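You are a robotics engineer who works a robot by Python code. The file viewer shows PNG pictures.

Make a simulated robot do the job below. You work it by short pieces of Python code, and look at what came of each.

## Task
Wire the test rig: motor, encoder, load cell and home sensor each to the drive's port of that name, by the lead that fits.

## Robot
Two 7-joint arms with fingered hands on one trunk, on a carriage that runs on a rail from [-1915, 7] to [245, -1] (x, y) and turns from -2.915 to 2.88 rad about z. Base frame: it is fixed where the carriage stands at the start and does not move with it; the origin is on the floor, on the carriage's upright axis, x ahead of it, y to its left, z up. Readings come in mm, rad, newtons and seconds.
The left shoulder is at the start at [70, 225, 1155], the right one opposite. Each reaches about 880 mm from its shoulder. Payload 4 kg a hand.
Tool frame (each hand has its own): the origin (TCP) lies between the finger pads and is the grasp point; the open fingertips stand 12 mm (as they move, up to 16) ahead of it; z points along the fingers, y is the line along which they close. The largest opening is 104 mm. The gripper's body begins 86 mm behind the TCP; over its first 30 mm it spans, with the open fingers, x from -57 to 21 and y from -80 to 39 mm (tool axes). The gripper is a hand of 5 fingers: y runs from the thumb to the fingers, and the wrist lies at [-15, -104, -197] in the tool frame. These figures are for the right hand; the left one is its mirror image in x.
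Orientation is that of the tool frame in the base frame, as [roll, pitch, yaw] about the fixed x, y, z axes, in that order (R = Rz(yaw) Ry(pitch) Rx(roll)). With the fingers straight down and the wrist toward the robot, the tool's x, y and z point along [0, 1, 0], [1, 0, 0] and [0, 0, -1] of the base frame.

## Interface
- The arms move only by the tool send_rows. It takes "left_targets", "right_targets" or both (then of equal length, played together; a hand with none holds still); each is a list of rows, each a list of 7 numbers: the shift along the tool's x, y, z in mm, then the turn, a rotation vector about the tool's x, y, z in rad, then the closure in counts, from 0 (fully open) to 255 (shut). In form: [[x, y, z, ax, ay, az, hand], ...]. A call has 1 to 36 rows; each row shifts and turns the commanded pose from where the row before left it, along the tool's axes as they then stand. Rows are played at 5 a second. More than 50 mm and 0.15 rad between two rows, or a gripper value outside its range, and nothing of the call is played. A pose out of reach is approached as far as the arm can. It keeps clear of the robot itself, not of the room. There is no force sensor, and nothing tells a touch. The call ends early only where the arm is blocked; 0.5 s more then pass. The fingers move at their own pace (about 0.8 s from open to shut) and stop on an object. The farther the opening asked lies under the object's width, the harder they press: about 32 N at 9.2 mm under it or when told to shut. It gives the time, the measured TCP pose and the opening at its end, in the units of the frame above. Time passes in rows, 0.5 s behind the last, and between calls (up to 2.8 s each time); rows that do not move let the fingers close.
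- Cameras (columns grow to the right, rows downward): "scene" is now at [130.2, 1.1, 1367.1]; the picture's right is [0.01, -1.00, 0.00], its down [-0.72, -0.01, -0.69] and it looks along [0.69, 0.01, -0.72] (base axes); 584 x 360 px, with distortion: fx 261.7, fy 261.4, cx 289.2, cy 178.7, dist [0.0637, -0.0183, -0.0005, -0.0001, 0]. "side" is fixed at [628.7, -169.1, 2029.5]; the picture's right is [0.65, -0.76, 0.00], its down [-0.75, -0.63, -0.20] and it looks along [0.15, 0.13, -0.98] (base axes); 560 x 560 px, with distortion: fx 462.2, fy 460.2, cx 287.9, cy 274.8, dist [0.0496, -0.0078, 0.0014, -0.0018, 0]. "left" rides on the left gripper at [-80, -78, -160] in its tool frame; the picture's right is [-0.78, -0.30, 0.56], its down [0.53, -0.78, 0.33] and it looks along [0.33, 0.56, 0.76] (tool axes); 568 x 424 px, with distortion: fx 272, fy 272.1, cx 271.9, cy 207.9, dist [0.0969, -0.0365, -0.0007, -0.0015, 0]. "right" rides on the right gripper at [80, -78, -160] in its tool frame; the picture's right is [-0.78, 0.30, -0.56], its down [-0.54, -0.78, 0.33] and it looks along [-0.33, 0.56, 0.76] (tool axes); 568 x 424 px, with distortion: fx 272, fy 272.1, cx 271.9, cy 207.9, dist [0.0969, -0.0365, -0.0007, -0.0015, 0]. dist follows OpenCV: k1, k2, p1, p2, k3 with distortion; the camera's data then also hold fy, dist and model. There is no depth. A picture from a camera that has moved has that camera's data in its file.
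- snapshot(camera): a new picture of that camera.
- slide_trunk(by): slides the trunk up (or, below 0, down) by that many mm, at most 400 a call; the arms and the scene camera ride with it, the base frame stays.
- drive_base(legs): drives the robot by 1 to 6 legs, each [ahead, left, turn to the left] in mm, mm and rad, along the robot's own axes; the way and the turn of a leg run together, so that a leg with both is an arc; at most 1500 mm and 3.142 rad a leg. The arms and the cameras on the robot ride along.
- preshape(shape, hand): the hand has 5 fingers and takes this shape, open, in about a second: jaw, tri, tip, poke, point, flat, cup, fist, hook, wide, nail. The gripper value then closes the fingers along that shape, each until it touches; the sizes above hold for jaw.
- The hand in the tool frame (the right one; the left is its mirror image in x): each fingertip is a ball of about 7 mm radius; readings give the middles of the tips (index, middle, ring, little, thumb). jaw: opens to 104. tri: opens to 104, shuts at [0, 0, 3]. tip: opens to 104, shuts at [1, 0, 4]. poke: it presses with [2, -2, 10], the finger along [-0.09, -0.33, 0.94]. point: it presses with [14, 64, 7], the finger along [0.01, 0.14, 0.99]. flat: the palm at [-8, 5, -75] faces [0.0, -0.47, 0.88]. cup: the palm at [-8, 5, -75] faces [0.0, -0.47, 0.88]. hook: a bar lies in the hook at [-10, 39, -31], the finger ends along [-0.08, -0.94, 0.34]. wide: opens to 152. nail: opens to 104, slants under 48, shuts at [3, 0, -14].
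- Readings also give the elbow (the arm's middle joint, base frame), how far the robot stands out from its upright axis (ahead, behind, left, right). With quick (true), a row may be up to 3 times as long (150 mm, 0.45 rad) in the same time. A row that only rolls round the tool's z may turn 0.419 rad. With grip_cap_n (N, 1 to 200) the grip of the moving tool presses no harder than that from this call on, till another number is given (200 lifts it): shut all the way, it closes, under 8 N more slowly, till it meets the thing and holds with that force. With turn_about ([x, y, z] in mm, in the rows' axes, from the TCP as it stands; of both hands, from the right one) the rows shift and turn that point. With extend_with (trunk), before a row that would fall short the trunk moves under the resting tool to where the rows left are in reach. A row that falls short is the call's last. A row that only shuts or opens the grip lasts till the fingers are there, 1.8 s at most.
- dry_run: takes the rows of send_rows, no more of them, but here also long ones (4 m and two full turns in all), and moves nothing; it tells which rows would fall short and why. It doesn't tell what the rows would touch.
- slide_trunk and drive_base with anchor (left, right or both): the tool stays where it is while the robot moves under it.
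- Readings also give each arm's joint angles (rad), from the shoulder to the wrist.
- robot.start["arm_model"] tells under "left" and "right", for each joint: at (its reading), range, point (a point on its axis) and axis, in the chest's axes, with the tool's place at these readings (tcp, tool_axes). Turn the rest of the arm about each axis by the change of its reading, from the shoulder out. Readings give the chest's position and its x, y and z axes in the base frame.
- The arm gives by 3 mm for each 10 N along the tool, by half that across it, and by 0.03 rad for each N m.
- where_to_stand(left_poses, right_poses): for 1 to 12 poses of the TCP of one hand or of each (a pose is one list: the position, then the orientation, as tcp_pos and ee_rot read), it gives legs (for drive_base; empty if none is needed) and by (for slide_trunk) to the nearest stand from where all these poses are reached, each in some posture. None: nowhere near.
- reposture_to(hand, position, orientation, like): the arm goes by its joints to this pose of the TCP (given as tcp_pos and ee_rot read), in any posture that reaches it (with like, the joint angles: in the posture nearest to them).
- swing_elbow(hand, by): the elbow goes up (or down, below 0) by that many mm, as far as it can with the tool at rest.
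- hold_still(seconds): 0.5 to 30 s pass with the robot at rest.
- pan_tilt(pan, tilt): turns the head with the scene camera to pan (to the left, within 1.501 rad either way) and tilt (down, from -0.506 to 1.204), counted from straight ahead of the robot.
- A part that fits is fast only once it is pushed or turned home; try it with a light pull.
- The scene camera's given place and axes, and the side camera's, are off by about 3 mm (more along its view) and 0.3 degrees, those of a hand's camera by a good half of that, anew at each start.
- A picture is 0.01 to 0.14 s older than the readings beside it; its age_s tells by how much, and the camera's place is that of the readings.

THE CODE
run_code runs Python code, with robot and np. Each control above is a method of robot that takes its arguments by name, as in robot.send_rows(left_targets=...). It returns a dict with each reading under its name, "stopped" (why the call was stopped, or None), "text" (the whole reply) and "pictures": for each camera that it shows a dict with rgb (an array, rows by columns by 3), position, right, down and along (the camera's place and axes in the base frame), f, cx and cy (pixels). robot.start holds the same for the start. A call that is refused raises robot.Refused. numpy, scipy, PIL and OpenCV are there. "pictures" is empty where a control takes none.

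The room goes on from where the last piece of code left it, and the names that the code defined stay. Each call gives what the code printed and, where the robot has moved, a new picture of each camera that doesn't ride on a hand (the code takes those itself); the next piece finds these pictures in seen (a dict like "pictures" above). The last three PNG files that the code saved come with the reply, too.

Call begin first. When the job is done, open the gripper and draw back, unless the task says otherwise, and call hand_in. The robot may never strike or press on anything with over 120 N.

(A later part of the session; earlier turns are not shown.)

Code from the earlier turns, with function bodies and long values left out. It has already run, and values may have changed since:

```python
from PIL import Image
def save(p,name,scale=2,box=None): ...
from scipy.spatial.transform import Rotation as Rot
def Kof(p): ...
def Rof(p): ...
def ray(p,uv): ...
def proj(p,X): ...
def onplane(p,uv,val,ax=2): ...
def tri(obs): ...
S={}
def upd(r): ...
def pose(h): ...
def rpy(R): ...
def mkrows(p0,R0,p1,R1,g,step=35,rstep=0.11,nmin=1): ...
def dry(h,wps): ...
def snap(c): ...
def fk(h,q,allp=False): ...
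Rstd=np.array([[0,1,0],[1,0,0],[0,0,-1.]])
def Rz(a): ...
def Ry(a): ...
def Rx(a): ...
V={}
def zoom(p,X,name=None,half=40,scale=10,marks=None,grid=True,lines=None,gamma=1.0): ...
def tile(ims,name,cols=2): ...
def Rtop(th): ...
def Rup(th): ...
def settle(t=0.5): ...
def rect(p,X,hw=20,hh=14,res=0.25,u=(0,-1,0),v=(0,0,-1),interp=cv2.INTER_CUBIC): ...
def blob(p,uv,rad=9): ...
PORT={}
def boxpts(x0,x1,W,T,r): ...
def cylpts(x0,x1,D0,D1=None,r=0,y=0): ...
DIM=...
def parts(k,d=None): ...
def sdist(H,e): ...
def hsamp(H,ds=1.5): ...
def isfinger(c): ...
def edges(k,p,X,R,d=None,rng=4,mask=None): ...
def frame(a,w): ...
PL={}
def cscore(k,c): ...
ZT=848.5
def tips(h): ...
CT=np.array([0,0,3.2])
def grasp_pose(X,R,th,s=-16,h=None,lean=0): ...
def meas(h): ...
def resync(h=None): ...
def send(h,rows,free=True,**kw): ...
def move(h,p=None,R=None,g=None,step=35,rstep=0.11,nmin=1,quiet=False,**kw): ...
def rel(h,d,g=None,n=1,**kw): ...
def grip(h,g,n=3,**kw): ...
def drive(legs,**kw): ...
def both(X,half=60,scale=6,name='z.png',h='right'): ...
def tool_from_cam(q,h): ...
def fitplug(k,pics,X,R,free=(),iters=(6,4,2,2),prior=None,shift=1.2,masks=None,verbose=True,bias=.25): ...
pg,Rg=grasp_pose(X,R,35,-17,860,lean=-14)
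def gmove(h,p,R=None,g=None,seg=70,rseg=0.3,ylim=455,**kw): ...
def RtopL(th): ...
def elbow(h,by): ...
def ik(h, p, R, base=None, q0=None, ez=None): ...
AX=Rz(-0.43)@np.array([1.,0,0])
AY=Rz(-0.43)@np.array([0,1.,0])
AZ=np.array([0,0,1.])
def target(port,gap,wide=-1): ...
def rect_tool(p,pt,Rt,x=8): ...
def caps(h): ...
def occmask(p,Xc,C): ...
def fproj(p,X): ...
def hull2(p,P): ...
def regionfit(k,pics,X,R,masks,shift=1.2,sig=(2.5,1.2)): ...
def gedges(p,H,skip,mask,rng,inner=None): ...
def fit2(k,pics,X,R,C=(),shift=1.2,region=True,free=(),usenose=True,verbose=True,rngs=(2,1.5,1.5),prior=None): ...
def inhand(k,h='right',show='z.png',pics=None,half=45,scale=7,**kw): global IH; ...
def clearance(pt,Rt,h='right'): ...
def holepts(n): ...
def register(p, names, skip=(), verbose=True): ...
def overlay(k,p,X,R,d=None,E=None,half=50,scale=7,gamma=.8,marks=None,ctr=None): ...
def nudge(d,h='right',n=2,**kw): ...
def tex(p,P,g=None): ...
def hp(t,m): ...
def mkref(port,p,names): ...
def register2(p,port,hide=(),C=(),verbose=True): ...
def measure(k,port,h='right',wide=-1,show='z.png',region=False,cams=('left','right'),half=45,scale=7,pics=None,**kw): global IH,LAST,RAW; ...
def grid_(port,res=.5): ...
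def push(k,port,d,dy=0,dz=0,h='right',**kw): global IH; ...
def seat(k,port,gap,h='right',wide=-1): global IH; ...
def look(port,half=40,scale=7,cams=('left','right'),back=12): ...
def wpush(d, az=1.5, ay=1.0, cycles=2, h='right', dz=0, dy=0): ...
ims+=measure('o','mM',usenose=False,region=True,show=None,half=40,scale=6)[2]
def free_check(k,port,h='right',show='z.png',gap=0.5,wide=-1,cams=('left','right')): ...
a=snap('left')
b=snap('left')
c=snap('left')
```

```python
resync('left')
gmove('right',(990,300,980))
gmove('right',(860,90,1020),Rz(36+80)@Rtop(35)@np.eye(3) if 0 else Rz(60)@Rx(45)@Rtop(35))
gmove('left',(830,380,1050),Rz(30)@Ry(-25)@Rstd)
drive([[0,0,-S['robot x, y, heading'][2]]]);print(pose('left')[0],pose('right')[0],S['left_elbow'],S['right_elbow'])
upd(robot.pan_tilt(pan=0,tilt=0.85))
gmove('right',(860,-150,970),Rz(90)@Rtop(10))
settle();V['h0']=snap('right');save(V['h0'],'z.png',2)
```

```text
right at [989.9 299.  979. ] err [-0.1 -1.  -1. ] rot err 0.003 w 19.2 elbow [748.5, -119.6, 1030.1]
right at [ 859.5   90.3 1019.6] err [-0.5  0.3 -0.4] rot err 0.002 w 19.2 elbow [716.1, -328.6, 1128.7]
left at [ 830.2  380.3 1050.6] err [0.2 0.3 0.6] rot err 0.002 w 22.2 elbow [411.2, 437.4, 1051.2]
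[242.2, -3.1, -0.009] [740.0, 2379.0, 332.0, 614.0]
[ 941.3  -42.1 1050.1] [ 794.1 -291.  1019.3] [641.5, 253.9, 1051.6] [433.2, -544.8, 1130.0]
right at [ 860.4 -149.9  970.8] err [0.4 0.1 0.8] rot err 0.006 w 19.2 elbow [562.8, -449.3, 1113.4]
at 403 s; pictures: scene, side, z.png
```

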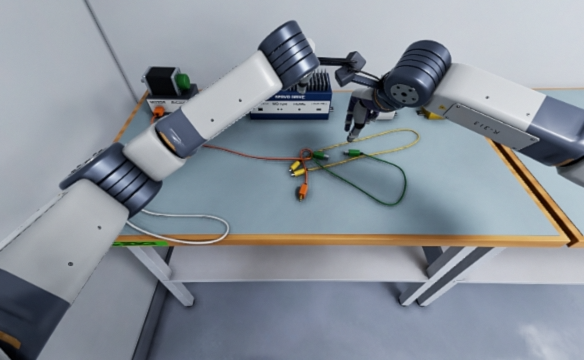

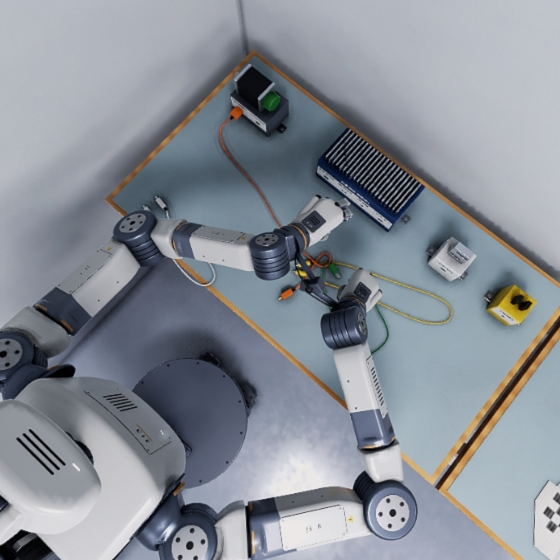

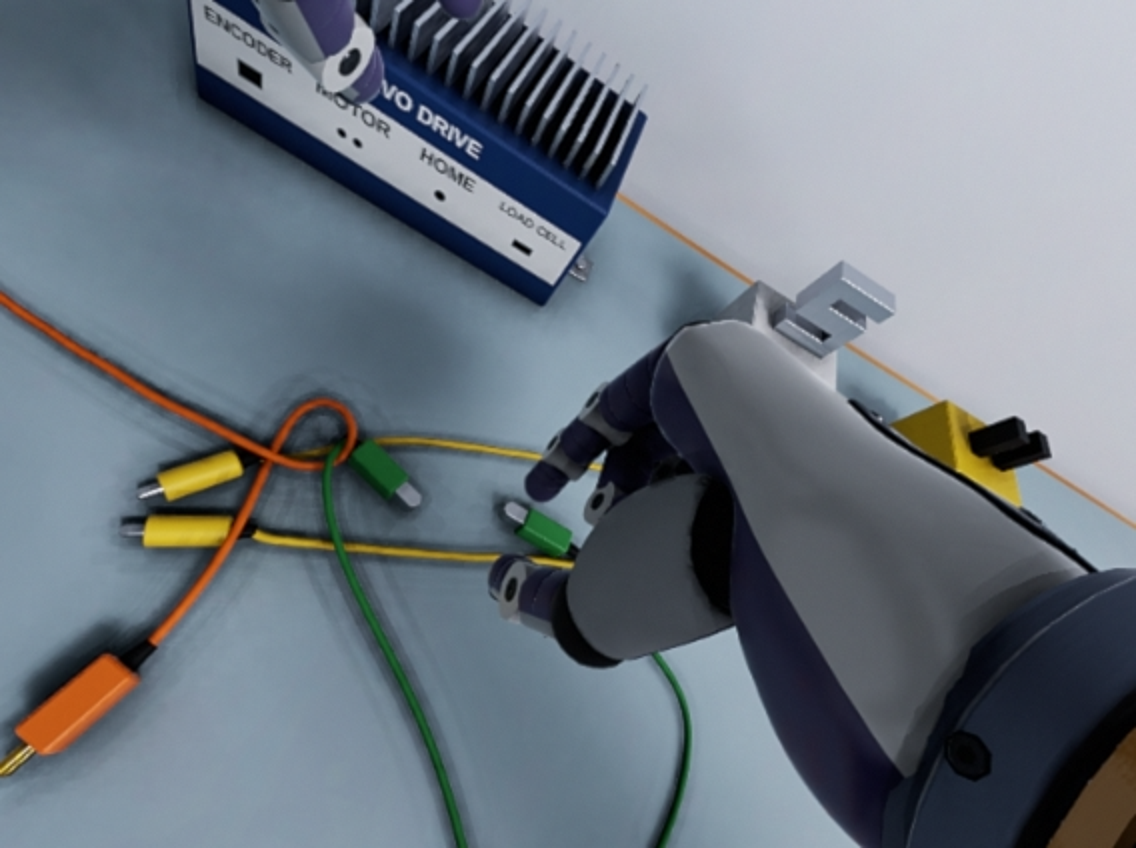

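```python
gmove('right',(900,-290,960),Rz(80)@Rtop(10))
gmove('left',(950,20,1000),Rz(-35)@Ry(-30)@Rstd)
gmove('left',(955,-30,950),Rz(-65)@Ry(-30)@Rstd)
settle();V['h1']=snap('left');V['h2']=snap('right')
g0=onplane(V['h0'],(272,267),858);print(g0,onplane(V['h0'],(260,260),858),onplane(V['h0'],(284,273),858))
tile([Image.fromarray(V[k]['rgb']) for k in('h1','h2')],'z.png')
tile([zoom(V[k],g0,half=40,scale=8,gamma=.7) for k in('h1','h2')]+[zoom(V[k],(880,-65,858),half=64,scale=5,gamma=.7) for k in('h1','h2')],'z2.png')
```

```text
right at [ 898.7 -289.8  959.6] err [-1.3  0.2 -0.4] rot err 0.007 w 19.2 elbow [518.5, -494.3, 1111.9]
left at [ 949.4   20.1 1001.2] err [-0.6  0.1  1.2] rot err 0.005 w 22.2 elbow [597.7, 365.8, 1024.7]
left at [954.9 -30.5 950.5] err [-0.1 -0.5  0.5] rot err 0.003 w 22.2 elbow [615.8, 313.9, 1026.1]
[ 906.52 -193.2   858.  ] [ 907.64 -176.69  858.  ] [ 906.52 -209.6   858.  ]
at 410 s; pictures: scene, side, z.png, z2.png
```

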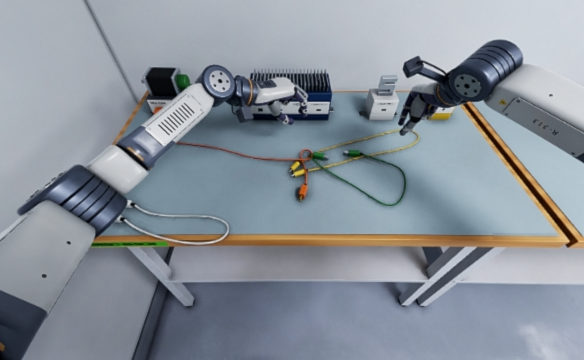

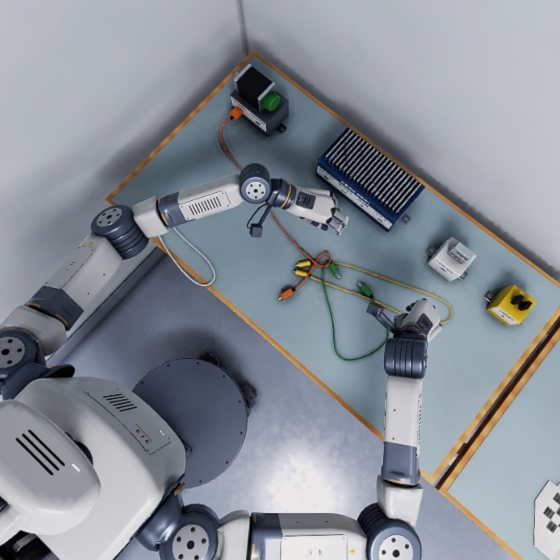

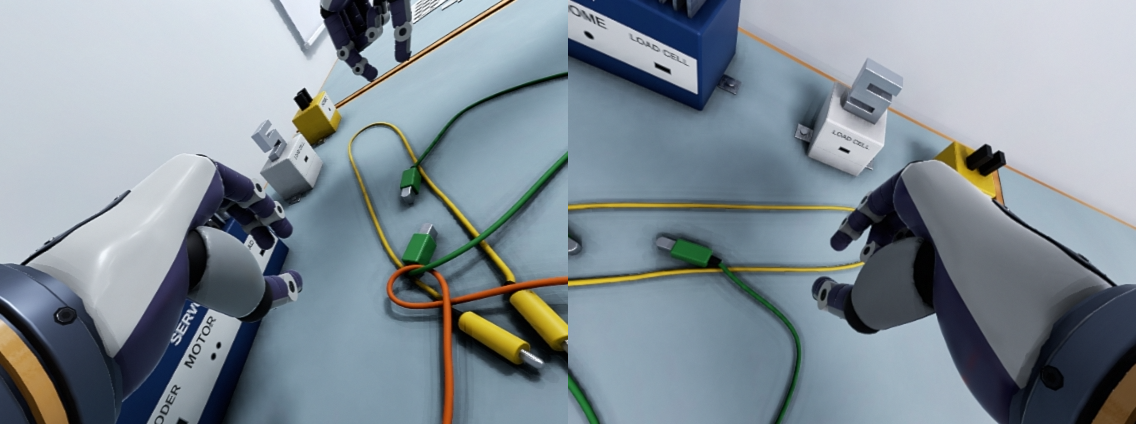

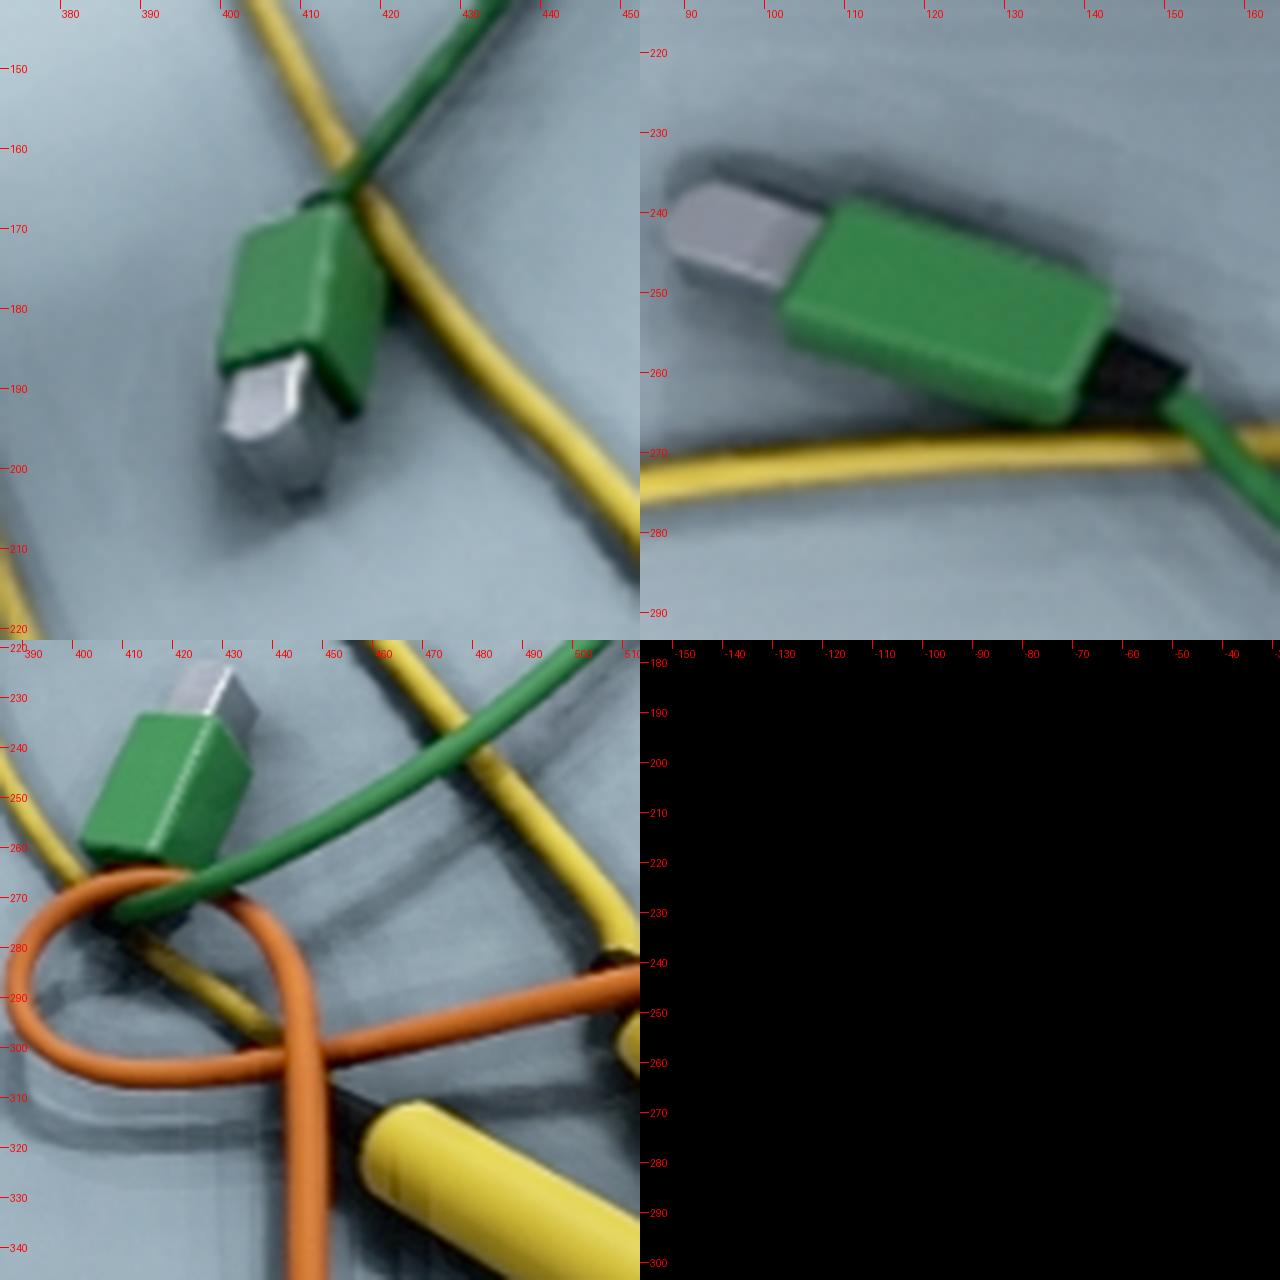

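```python
def cord3d(k,pa,uv,pb,z0=849,z1=900):
    zs=np.arange(z0,z1,.5);P=np.array([onplane(pa,uv,z) for z in zs]);u=proj(pb,P)
    ok=(u[:,0]>0)&(u[:,0]<567)&(u[:,1]>0)&(u[:,1]<423);u=np.clip(np.round(u).astype(int),0,[567,423]);hit=cscore(k,pb['rgb'][u[:,1],u[:,0]])&ok
    runs=np.split(np.where(hit)[0],np.where(np.diff(np.where(hit)[0])>1)[0]+1)
    return [P[r].mean(0) for r in runs if len(r)]
for uv in[(430,268),(450,260),(470,248),(490,234),(520,205)]: print(uv,cord3d('g',V['h1'],uv,V['h0']))
for uv in[(388,288),(415,266),(410,305),(447,300)]: print('o',uv,cord3d('o',V['h1'],uv,V['h0']))
X,R,d,pp,E=fit2('g',[V['h1'],V['h2']],(908,-177,857),frame((0.05,1,0),(0,0,1)),free=('L','W','T','nl','nw','nt'))
PL['gB']=(X,R);ims=[overlay('g',p,X,R,d,e,half=40,scale=7) for p,e in zip(pp,E)]
f=tri([(V['h1'],(422,236)),(V['h0'],(198,242))]);b=tri([(V['h1'],(411,262)),(V['h0'],(180,226))]);print(f,b)
X,R,d,pp,E=fit2('g',[V['h1'],V['h0']],f[0]-[0,0,5],frame((f[0]-b[0])*[1,1,0],(0,0,1)),free=('L','W','T'))
PL['gA']=(X,R);ims+=[overlay('g',p,X,R,d,e,half=40,scale=7) for p,e in zip(pp,E)]
tile(ims,'z.png')
```

```text
(430, 268) [array([894.2 , -83.89, 852.5 ]), array([887.45, -69.9 , 870.5 ])]
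(450, 260) [array([875.  , -75.62, 869.75])]
(470, 248) [array([862.78, -84.12, 869.5 ])]
(490, 234) [array([850.91, -94.78, 868.5 ]), array([849.69, -88.21, 875.75])]
(520, 205) [array([ 832.62, -123.33,  861.75]), array([ 832.31, -118.46,  866.5 ])]
o (388, 288) [array([919.05, -58.3 , 866.25]), array([917.57, -56.38, 869.  ])]
o (415, 266) [array([898.66, -75.04, 868.  ]), array([885.71, -51.2 , 898.  ])]
o (410, 305) [array([903.29, -44.67, 864.5 ])]
o (447, 300) [array([877.13, -41.76, 874.25])]
g X [ 908.4  -178.14  861.31] axis [ 0.08  1.   -0.03] wide [0.1  0.02 0.99] {'L': 28.6, 'W': 12.3, 'T': 14.1, 'nl': 13.0, 'nw': 12.3, 'nt': 7.3} n [[34, 14], [55, 28]] bias [ 0.14 -0.11] sh [0.68 0.68]
(array([ 892.64, -104.82,  867.04]), [1.29, 1.29]) (array([901.02, -80.99, 865.3 ]), [1.66, 1.66])
g X [ 893.17 -105.51  861.74] axis [-0.29 -0.95 -0.09] wide [-0.1  -0.06  0.99] {'L': 28.7, 'W': 13.2, 'T': 14.7} n [[55, 28], [42, 17]] bias [-0.07  0.08] sh [0.92 0.93]
at 410 s; pictures: z.png
```

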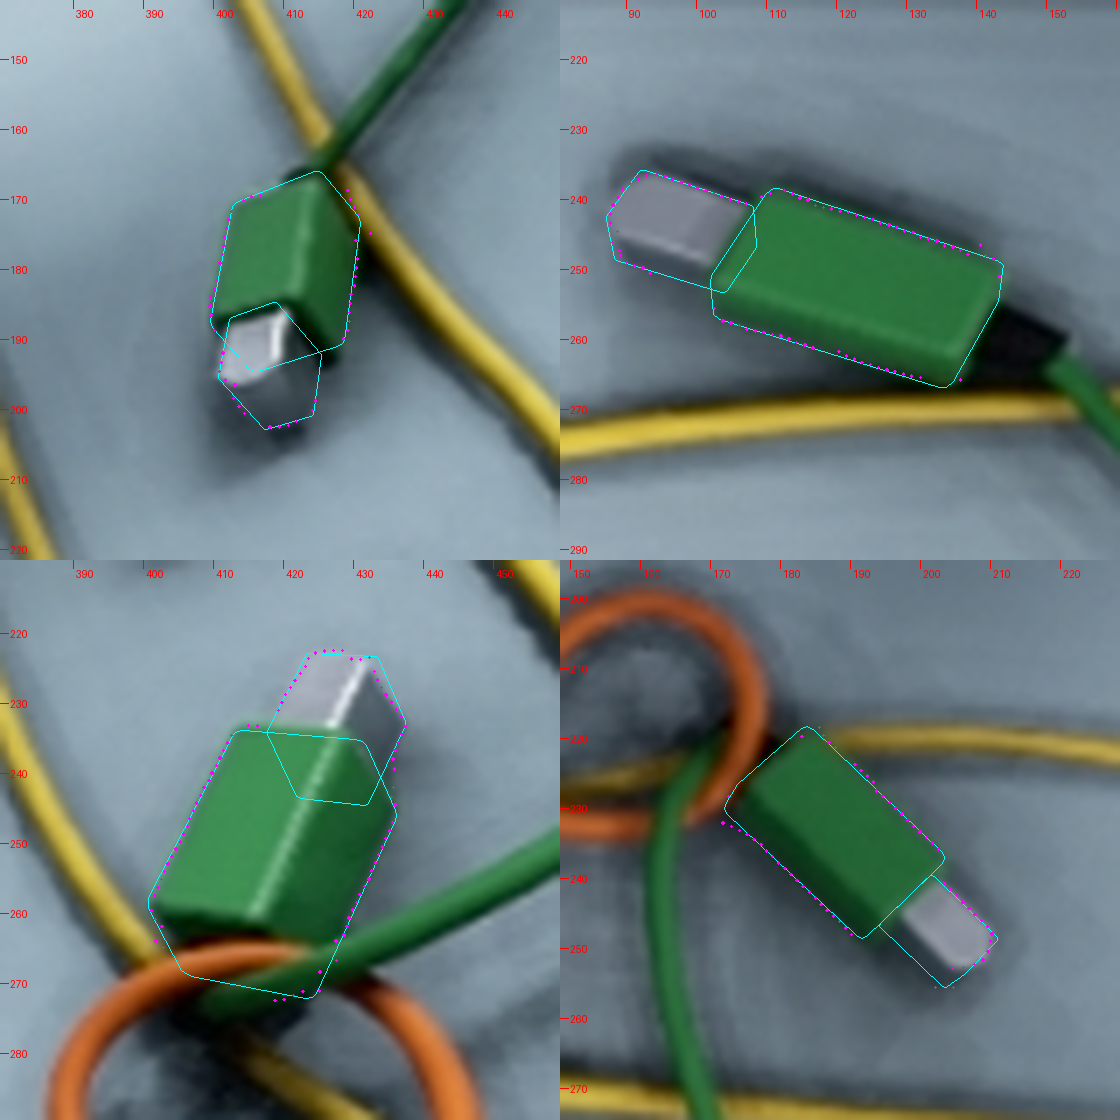

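```python
Rc=Rz(39)@Rtop(15);c=np.array([859,-87,865.5])
gmove('left',(950,40,960),Rz(-60)@Ry(-30)@Rstd)
gmove('right',(870,-130,940),Rz(55)@Rtop(15),g=215)
gmove('right',c-Rc@CT+[0,0,35],Rc)
move('right',c-Rc@CT,Rc,step=10)
ims=[zoom(snap('left'),(875,-75,880),half=90,scale=4,gamma=.7,marks=tips('right')[[0,4]])]
grip('right',249,n=4,grip_cap_n=6)
rel('right',(5,5,35),step=8);settle()
ims+=[zoom(snap('left'),(875,-75,880),half=90,scale=4,gamma=.7)]
tile(ims,'z.png')
```

```text
left at [949.5  41.5 958.2] err [-0.5  1.5 -1.8] rot err 0.004 w 22.2 elbow [595.7, 368.1, 1024.8]
right at [ 868.5 -131.5  940.1] err [-1.5 -1.5  0.1] rot err 0.006 w 13.7 elbow [596.2, -405.8, 1092.6]
right at [858.6 -87.9 903.9] err [ 0.24 -0.38  0.31] rot err 0.004 w 13.7 elbow [624.6, -344.5, 1088.1]
right at [859.2 -87.  870.1] err [0.84 0.52 1.51] rot err 0.002 w 13.7 elbow [622.7, -343.4, 1084.7]
right width 1.2 tips [0.9, 5.7, 3.7] [-9.4, -3.7, -53.4] [1.2, -10.1, 2.8]
right at [863.4 -82.1 903.4] err [-0.13  0.32 -0.49] rot err 0.001 w 0.9 elbow [629.2, -338.6, 1102.2]
at 420 s; pictures: scene, side, z.png
```

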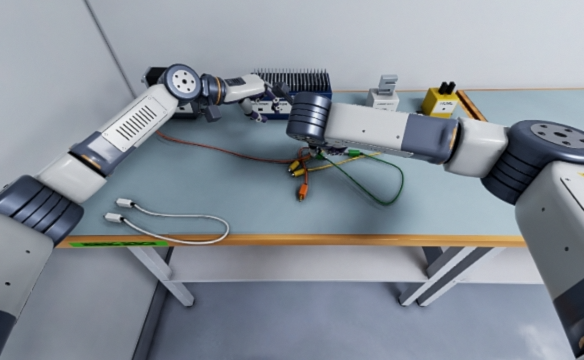

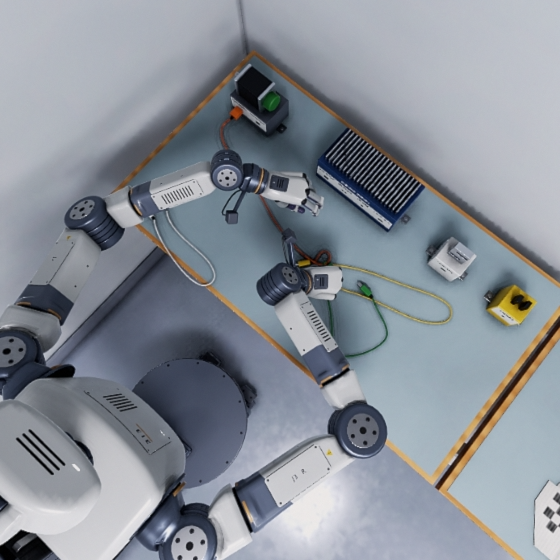

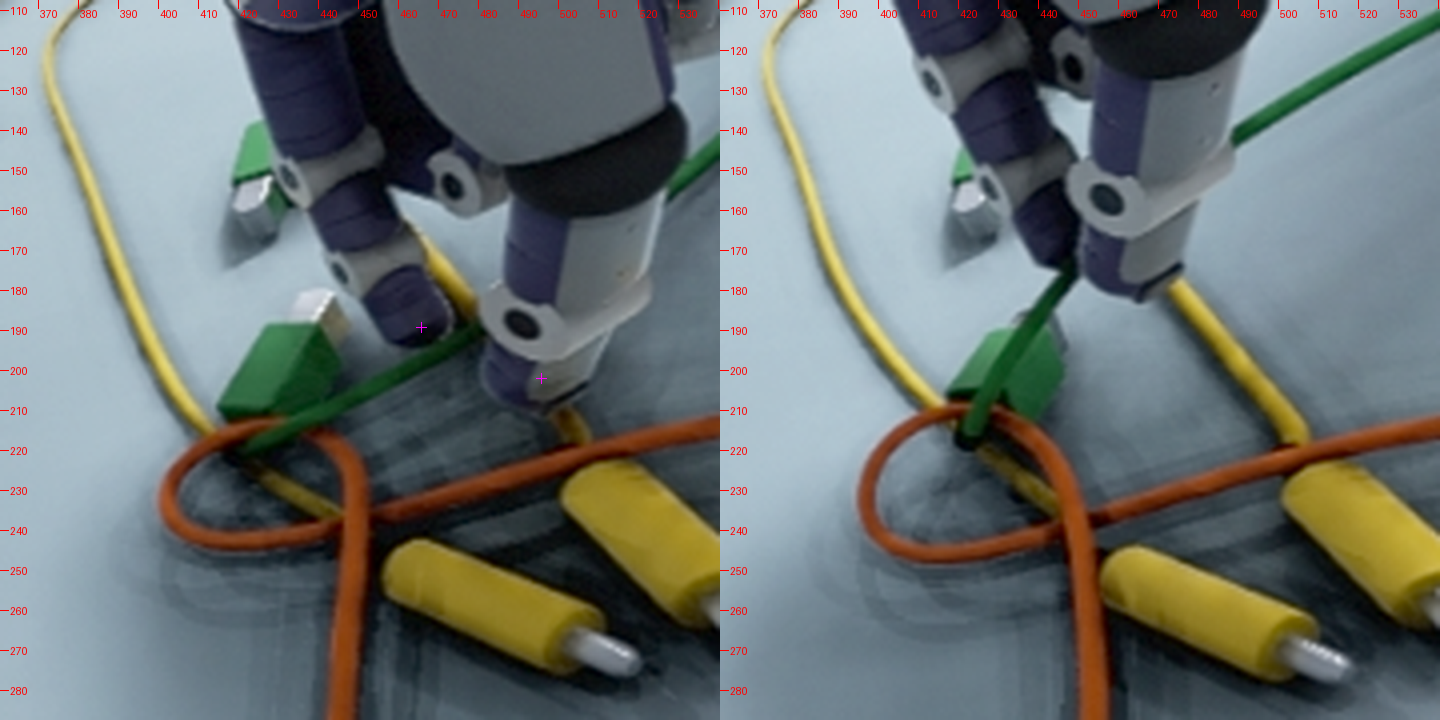

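```python
gmove('left',(950,110,970),Rz(-55)@Ry(-30)@Rstd)
ims=[]
for p in[(890,-45,905),(900,-15,915),(900,5,950)]:
    move('right',p,step=8);settle();ims.append(zoom(snap('left'),(895,-45,895),half=80,scale=4,gamma=.7))
tile(ims,'z.png',3)
```

```text
left at [948.7 110.7 970.9] err [-1.3  0.7  0.9] rot err 0.002 w 22.2 elbow [571.4, 415.8, 1032.6]
right at [891.5 -46.1 906.2] err [ 1.5 -1.1  1.2] rot err 0.001 w 0.9 elbow [640.1, -293.8, 1101.9]
right at [901.8 -15.4 914.6] err [ 1.8 -0.4 -0.4] rot err 0.001 w 0.9 elbow [649.9, -264.5, 1107.1]
right at [901.3   5.  949.7] err [ 1.3  0.  -0.3] rot err 0.001 w 0.9 elbow [651.4, -247.1, 1127.8]
at 429 s; pictures: scene, side, z.png
```

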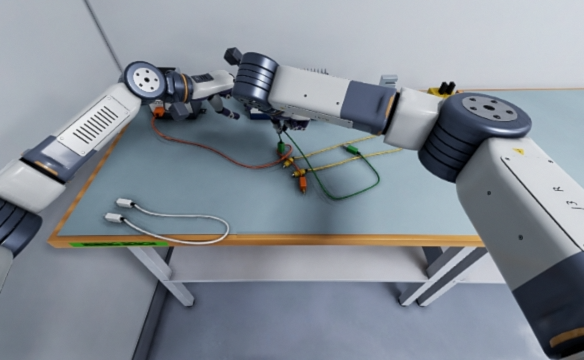

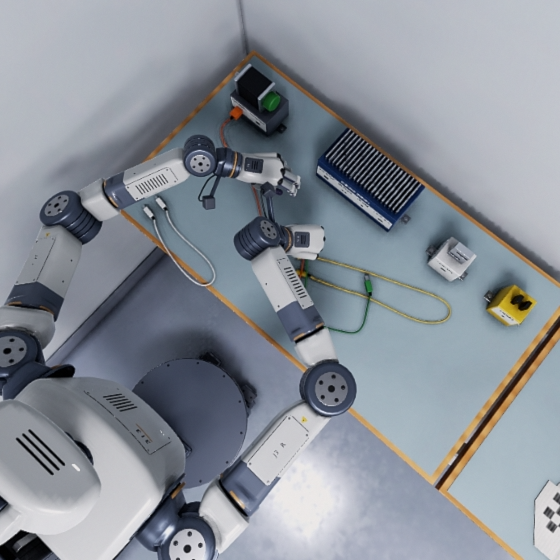

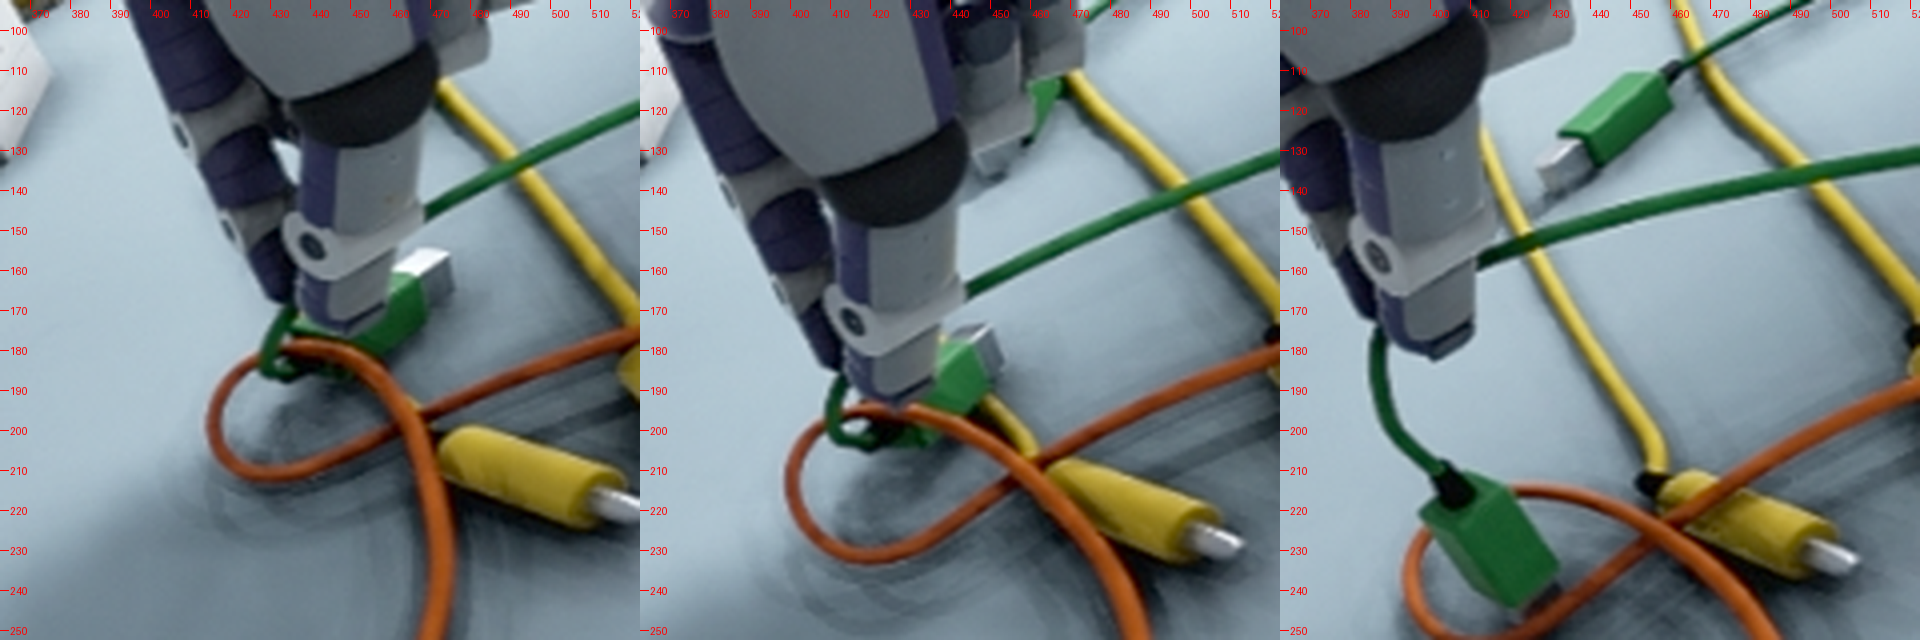

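```python
rel('right',(-10,-10,35),step=10)
elbow('left',-50)
gmove('left',(990,250,1000),Rz(-25)@Ry(-30)@Rstd)
gmove('left',(1000,330,1000),Rz(-25)@Ry(-30)@Rstd)
gmove('right',(820,150,975),Rz(75)@Rtop(15),step=20)
settle();a=snap('left');b=snap('right');tile([Image.fromarray(p['rgb']) for p in(a,b)],'z.png')
```

```text
right at [889.3  -4.9 983.9] err [-0.96  0.1  -1.04] rot err 0.002 w 0.9 elbow [651.3, -261.8, 1155.9]
left [569.5, 373.5, 983.3] [0.915, 0.499, -0.56, 1.333, 1.456, -0.969, -0.658]
left at [ 990.3  250.5 1001.2] err [0.3 0.5 1.2] rot err 0.004 w 22.2 elbow [539.8, 426.3, 995.6]
left at [1002.1  331.1 1000.3] err [2.1 1.1 0.3] rot err 0.004 w 22.2 elbow [536.1, 441.0, 1012.2]
right at [819.2 149.8 974.4] err [-0.8 -0.2 -0.6] rot err 0.007 w 0.9 elbow [649.1, -203.0, 1152.4]
at 445 s; pictures: scene, side, z.png
```

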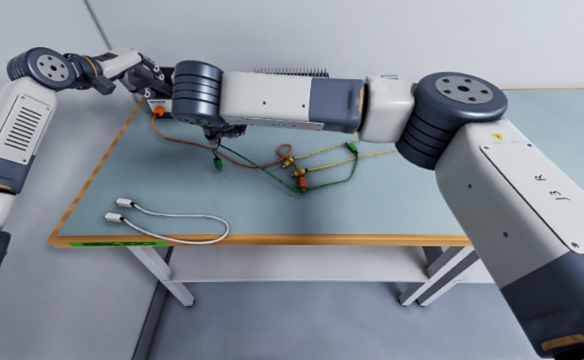

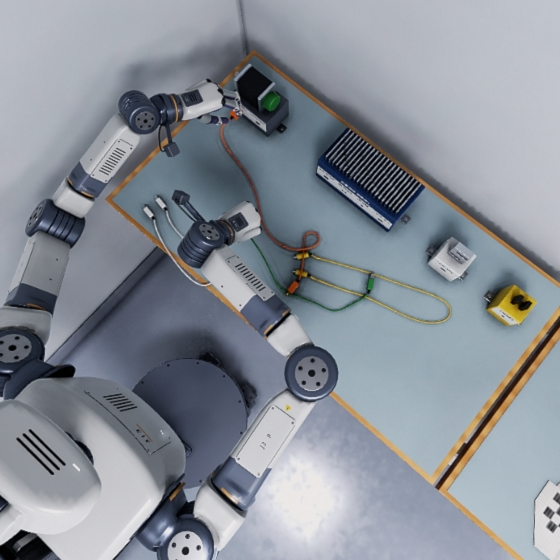

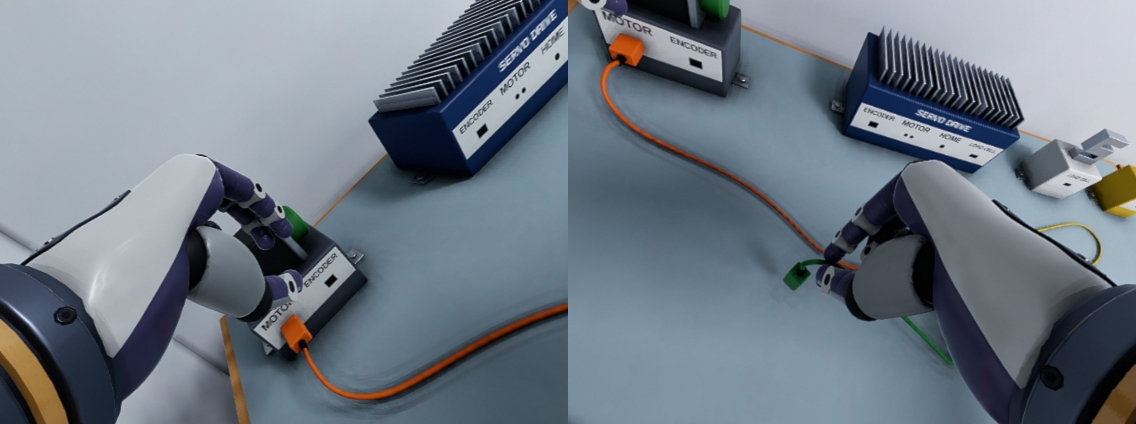

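```python
gmove('right',(830,185,950),step=15)
move('right',(830,185,922),step=6)
move('right',(826,170,900),step=6)
move('right',(820,150,866),step=6)
a=snap('right')
grip('right',210,n=4)
rel('right',(0,0,50),step=12)
settle();V['i0']=snap('right')
tile([zoom(p,(830,200,858),half=70,scale=5,gamma=.7) for p in(a,V['i0'])],'z.png')
gmove('right',(860,-150,960),Rz(60)@Rtop(15))
settle();V['i1']=snap('right');save(V['i1'],'z2.png',2)
```

```text
right at [829.4 185.1 949.1] err [-0.6  0.1 -0.9] rot err 0.006 w 0.9 elbow [645.8, -166.3, 1142.9]
right at [829.3 185.7 922.3] err [-0.7  0.7  0.3] rot err 0.004 w 0.9 elbow [643.0, -162.8, 1127.0]
right at [827.1 170.3 901.5] err [1.1 0.3 1.5] rot err 0.005 w 0.9 elbow [645.1, -179.9, 1113.0]
right at [820.6 150.3 866.2] err [0.6 0.3 0.2] rot err 0.002 w 1.0 elbow [645.0, -197.7, 1095.6]
right width 15.2 tips [0.3, 16.5, 5.1] [-9.0, -4.2, -47.1] [0.6, -17.0, 3.0]
right at [818.8 149.9 918.1] err [-1.32 -0.16  2.06] rot err 0.002 w 15.2 elbow [650.6, -200.4, 1128.1]
right at [ 860.4 -148.6  959.5] err [ 0.4  1.4 -0.5] rot err 0.006 w 15.3 elbow [582.1, -437.8, 1151.4]
at 463 s; pictures: scene, side, z.png, z2.png
```

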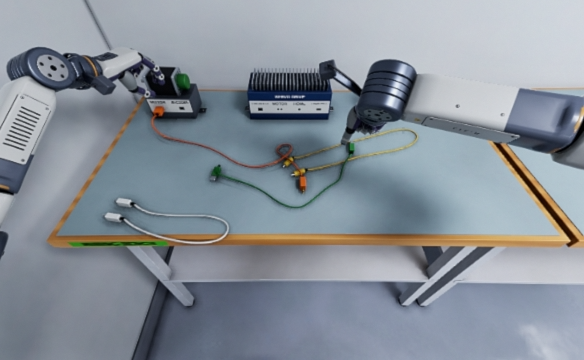

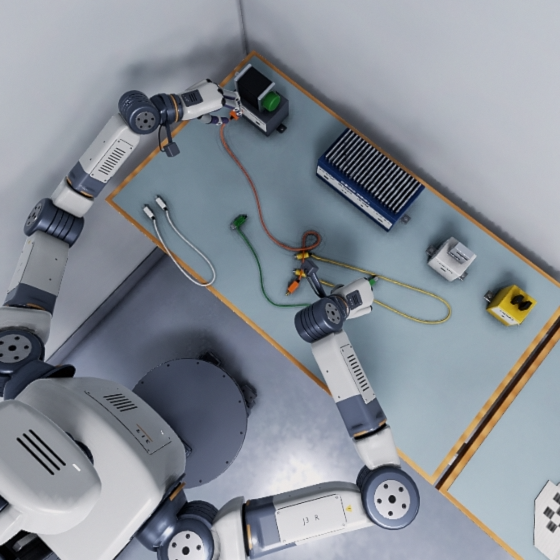

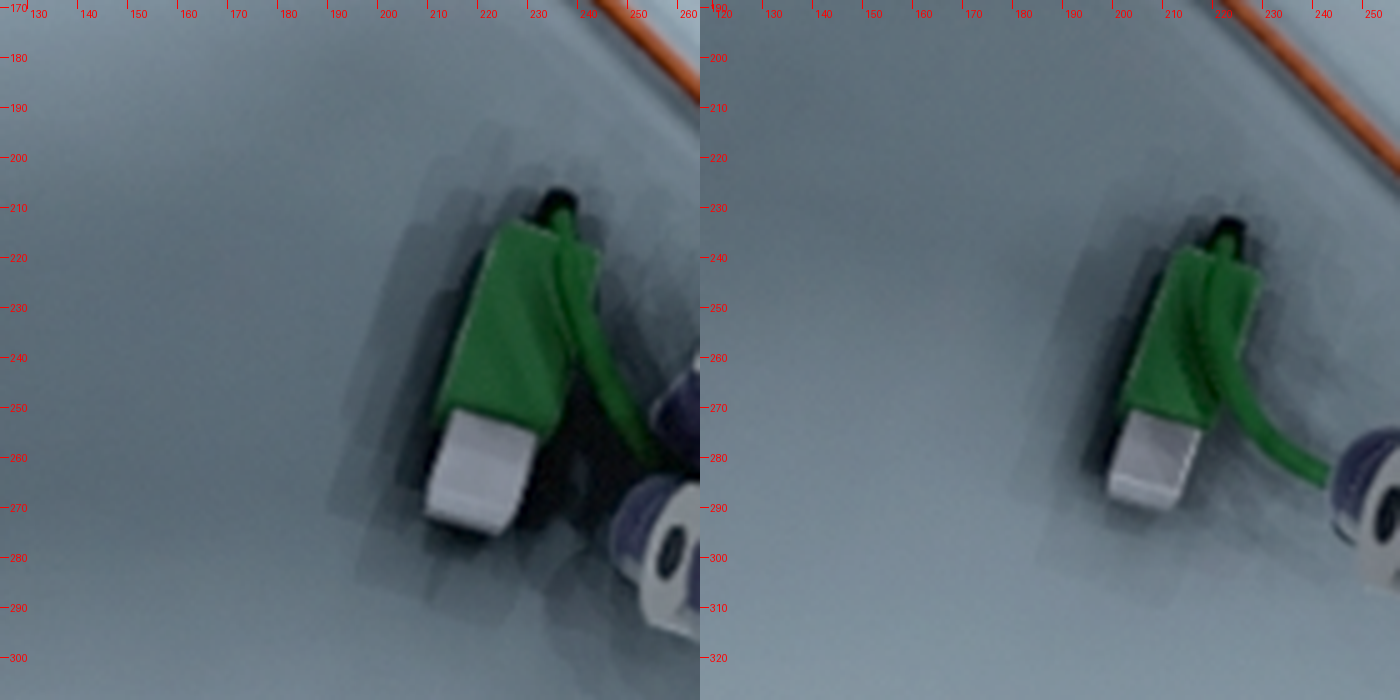

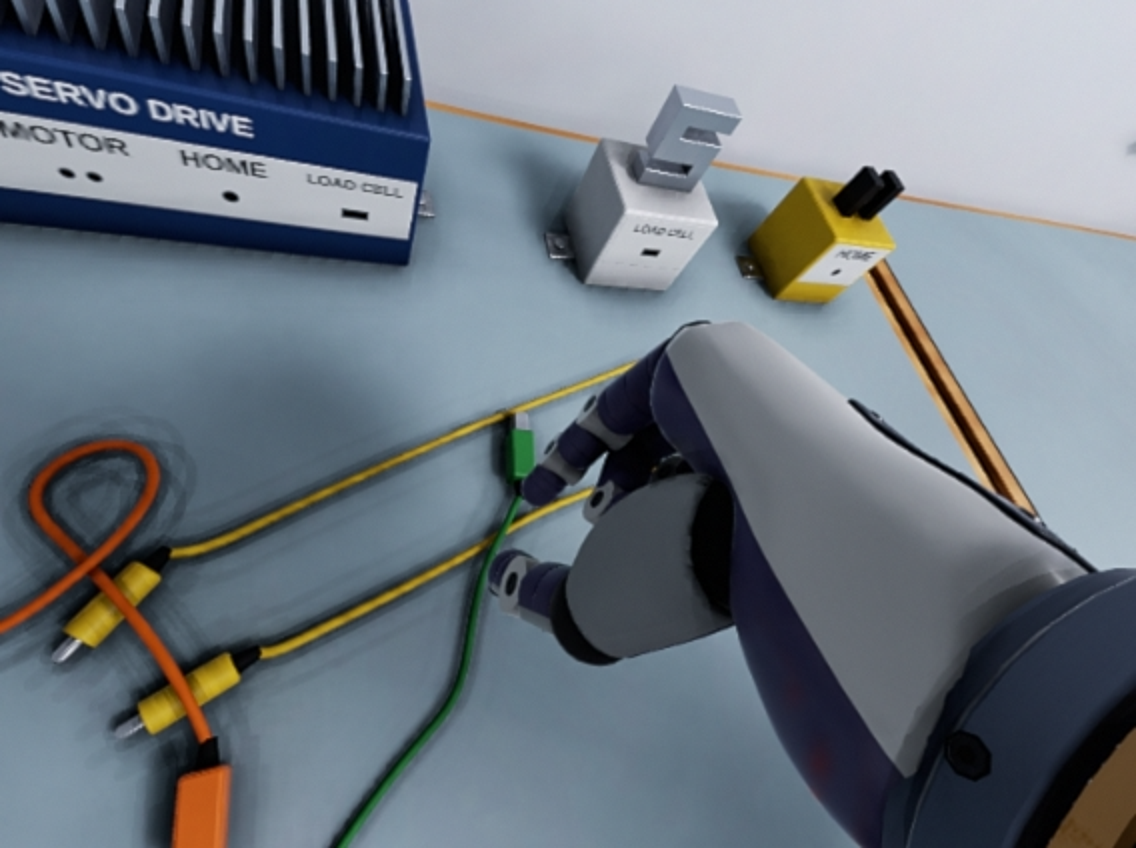

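```python
Robs=Rz(-35)@RtopL(45)
gmove('left',(1000,260,1000),Rz(-30)@Rx(20)@Ry(-35)@Rstd)
gmove('left',(1020,200,955),Robs);print(S['left_joint angles'])
gmove('right',(900,-270,935),Rz(30)@Rtop(25),g=195)
settle();V['i2']=snap('right')
f=onplane(V['i1'],(260.5,215.5),862);b=onplane(V['i1'],(260.5,240),862);print(f,b)
def ontable(h): return lambda X,R:np.r_[(X[2]-ZT-h)/1.5,R[2,0]/.06]
DIM['g'].update(L=28.5,W=16,T=13.5,nl=13,nw=11.7,nt=8)
X,R,d,pp,E=fit2('g',[V['i1'],V['i2']],f-[0,0,5],frame(f-b,(0,0,1)),caps('right')[:0],prior=ontable(8))
PL['gB']=(X,R);tile([overlay('g',p,X,R,d,e,half=40,scale=7) for p,e in zip(pp,E)]+[Image.fromarray(snap('left')['rgb'])],'z.png',3)
pg,Rg=grasp_pose(X,R,40,-17,ZT+9,lean=-6);print(pg,ik('right',pg,Rg,ez=1080))
print(ik('right',PORT['dE']-AX*8,Rx(84)@Rtop(40),ez=1080))
```

```text
left at [1001.5  259.6  999.3] err [ 1.5 -0.4 -0.7] rot err 0.005 w 22.2 elbow [528.7, 433.4, 989.8]
Traceback (most recent call last):
  File "code62", line 4, in <module>
    gmove('left',(1020,200,955),Robs);print(S['left_joint angles'])
    ~~~~~^^^^^^^^^^^^^^^^^^^^^^^^^^^^
  File "code24", line 13, in gmove
    if e[0]>545 and e[2]<965: raise RuntimeError('elbow low %s'%e)
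                              ^^^^^^^^^^^^^^^^^^^^^^^^^^^^^^^^^^^^
RuntimeError: elbow low [547.6, 288.0, 916.0]
at 469 s; pictures: scene, side
```

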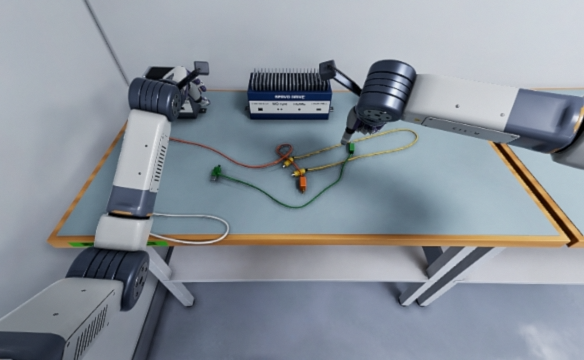

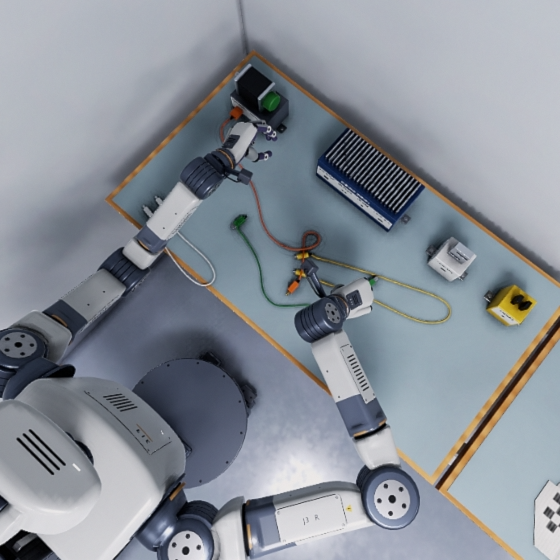

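```python
print(S['left_joint angles'],pose('left')[0])
elbow('left',90)
print(ik('left',np.array((1020,200,955)),Robs,ez=1020))
gmove('left',(1020,200,955),Robs,seg=30,rseg=.12);print(S['left_joint angles'])
gmove('right',(900,-270,935),Rz(30)@Rtop(25),g=195)
settle();V['i2']=snap('right')
f=onplane(V['i1'],(260.5,215.5),862);b=onplane(V['i1'],(260.5,240),862);print(f,b)
def ontable(h): return lambda X,R:np.r_[(X[2]-ZT-h)/1.5,R[2,0]/.06]
DIM['g'].update(L=28.5,W=16,T=13.5,nl=13,nw=11.7,nt=8)
X,R,d,pp,E=fit2('g',[V['i1'],V['i2']],f-[0,0,5],frame(f-b,(0,0,1)),prior=ontable(8))
PL['gB']=(X,R);tile([overlay('g',p,X,R,d,e,half=40,scale=7) for p,e in zip(pp,E)]+[Image.fromarray(snap('left')['rgb'])],'z.png',3)
pg,Rg=grasp_pose(X,R,40,-17,ZT+9,lean=-6);print(pg,ik('right',pg,Rg,ez=1080))
print(ik('right',PORT['dE']-AX*8,Rx(84)@Rtop(40),ez=1080))
```

```text
[0.707, 0.211, -0.173, 1.508, 0.066, -1.038, 0.805] [1012.7  219.1  969.6]
left [558.5, 414.7, 1004.8] [0.969, 0.639, -0.855, 1.508, 0.262, -0.951, 1.421]
(array([ 1.06,  0.56, -0.96,  1.43,  0.32, -1.19,  1.99]), np.float64(0.00020634243489388854), array([ 583.58,  385.84, 1019.87]), array([ 837.15,  200.4 , 1083.8 ]))
left at [1019.4  200.4  954.9] err [-0.6  0.4 -0.1] rot err 0.008 w 22.2 elbow [578.7, 359.3, 984.5]
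[0.934, 0.457, -0.719, 1.428, 0.197, -1.229, 1.833]
right at [ 900.4 -270.   934.2] err [ 0.4  0.  -0.8] rot err 0.002 w 20.4 elbow [553.8, -462.6, 1127.4]
[ 940.09 -189.93  862.  ] [ 909.74 -184.27  862.  ]
g X [ 940.79 -189.76  856.73] axis [ 0.99 -0.16  0.04] wide [-0.03  0.07  1.  ] {} n [[24, 12], [65, 30]] bias [-0.06 -0.06] sh [0.69 0.68]
[ 922.03 -186.43  859.94] (array([ 1.35,  0.28, -1.74,  1.3 , -2.55,  1.85, -0.15]), np.float64(0.00033630109729120385), array([ 635.83, -304.12, 1079.91]), array([804.78, -47.01, 989.75]))
(array([ 1.35, -0.04, -1.6 ,  0.48, -1.25,  0.57, -0.63]), np.float64(0.0018267725891472275), array([ 643.39, -194.18, 1078.89]), array([ 923.5 ,  -53.74, 1011.11]))
at 477 s; pictures: scene, side, z.png
```

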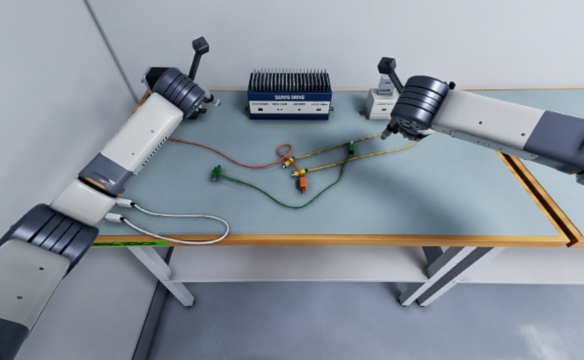

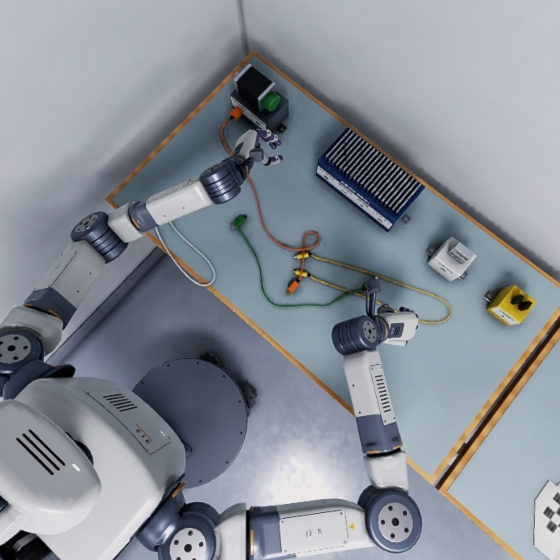

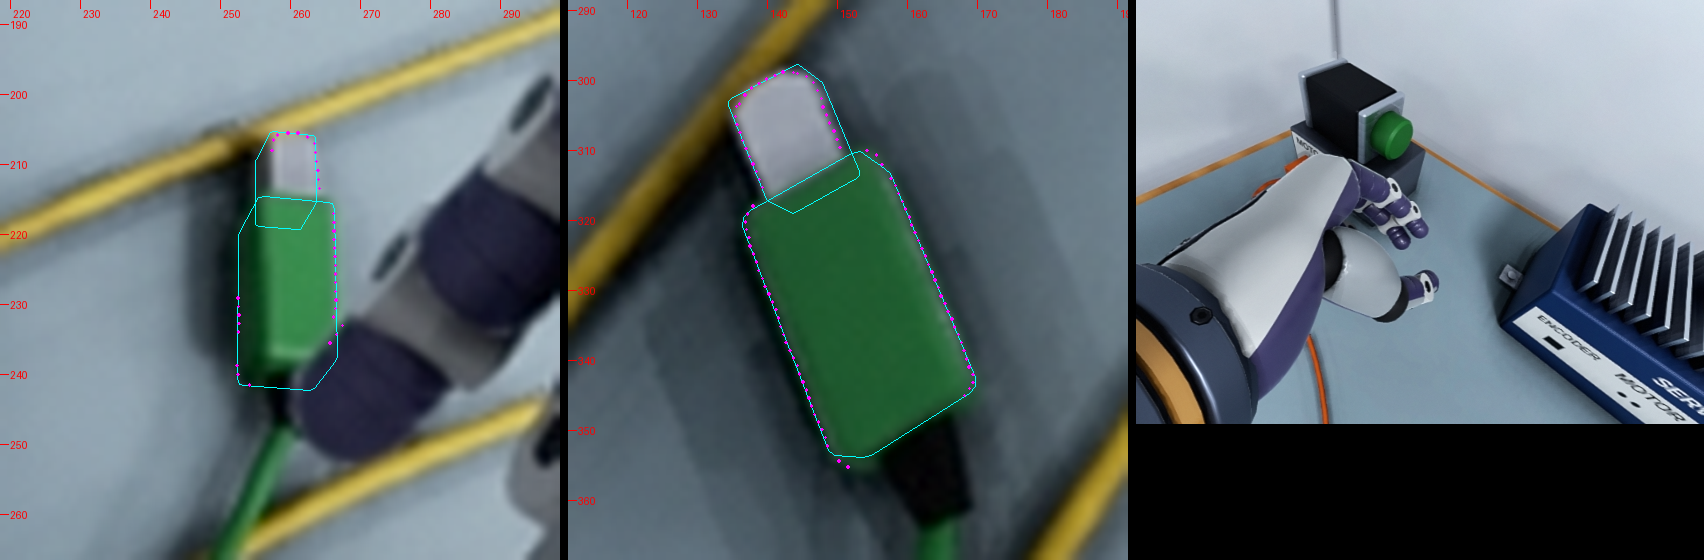

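```python
def approach(k,name,th=40,s=-18,h=8.5,lean=-6,g=197,hand='right',up=35,refit=None):
    X,R=PL[name];pg,Rg=grasp_pose(X,R,th,s,ZT+h,lean)
    gmove(hand,pg+[0,0,up],Rg,g=g,rseg=.2);print(S[hand+'_joint angles'])
    move(hand,pg+[0,0,8],Rg,step=10);move(hand,pg,Rg,step=4,free=False)
    settle();q=snap(hand);t=tips(hand)[[0,4]];print('tips in plug frame',(t-X)@R,'heights',t[:,2]-ZT)
    return overlay(k,q,X,R,half=45,scale=7,marks=t)
tile([approach('g','gB')],'z.png')
```

```text
right at [ 920.7 -186.6  894. ] err [-0.35 -0.34 -0.44] rot err 0.003 w 20.4 elbow [641.7, -304.7, 1123.7]
[1.489, 0.281, -1.852, 1.354, -2.402, 1.843, -0.108]
right at [ 921.3 -186.   866.8] err [ 0.25  0.26 -0.64] rot err 0.005 w 20.4 elbow [642.9, -299.1, 1119.1]
right at [ 919.9 -184.4  862.7] err [-1.15  1.86  3.26] rot err 0.007 w 21.8 elbow [644.5, -294.0, 1123.7]
tips in plug frame [[-17.69   3.92  17.39]
 [-17.46   4.78 -20.37]] heights [12.5  11.02]
at 483 s; pictures: scene, side, z.png
```

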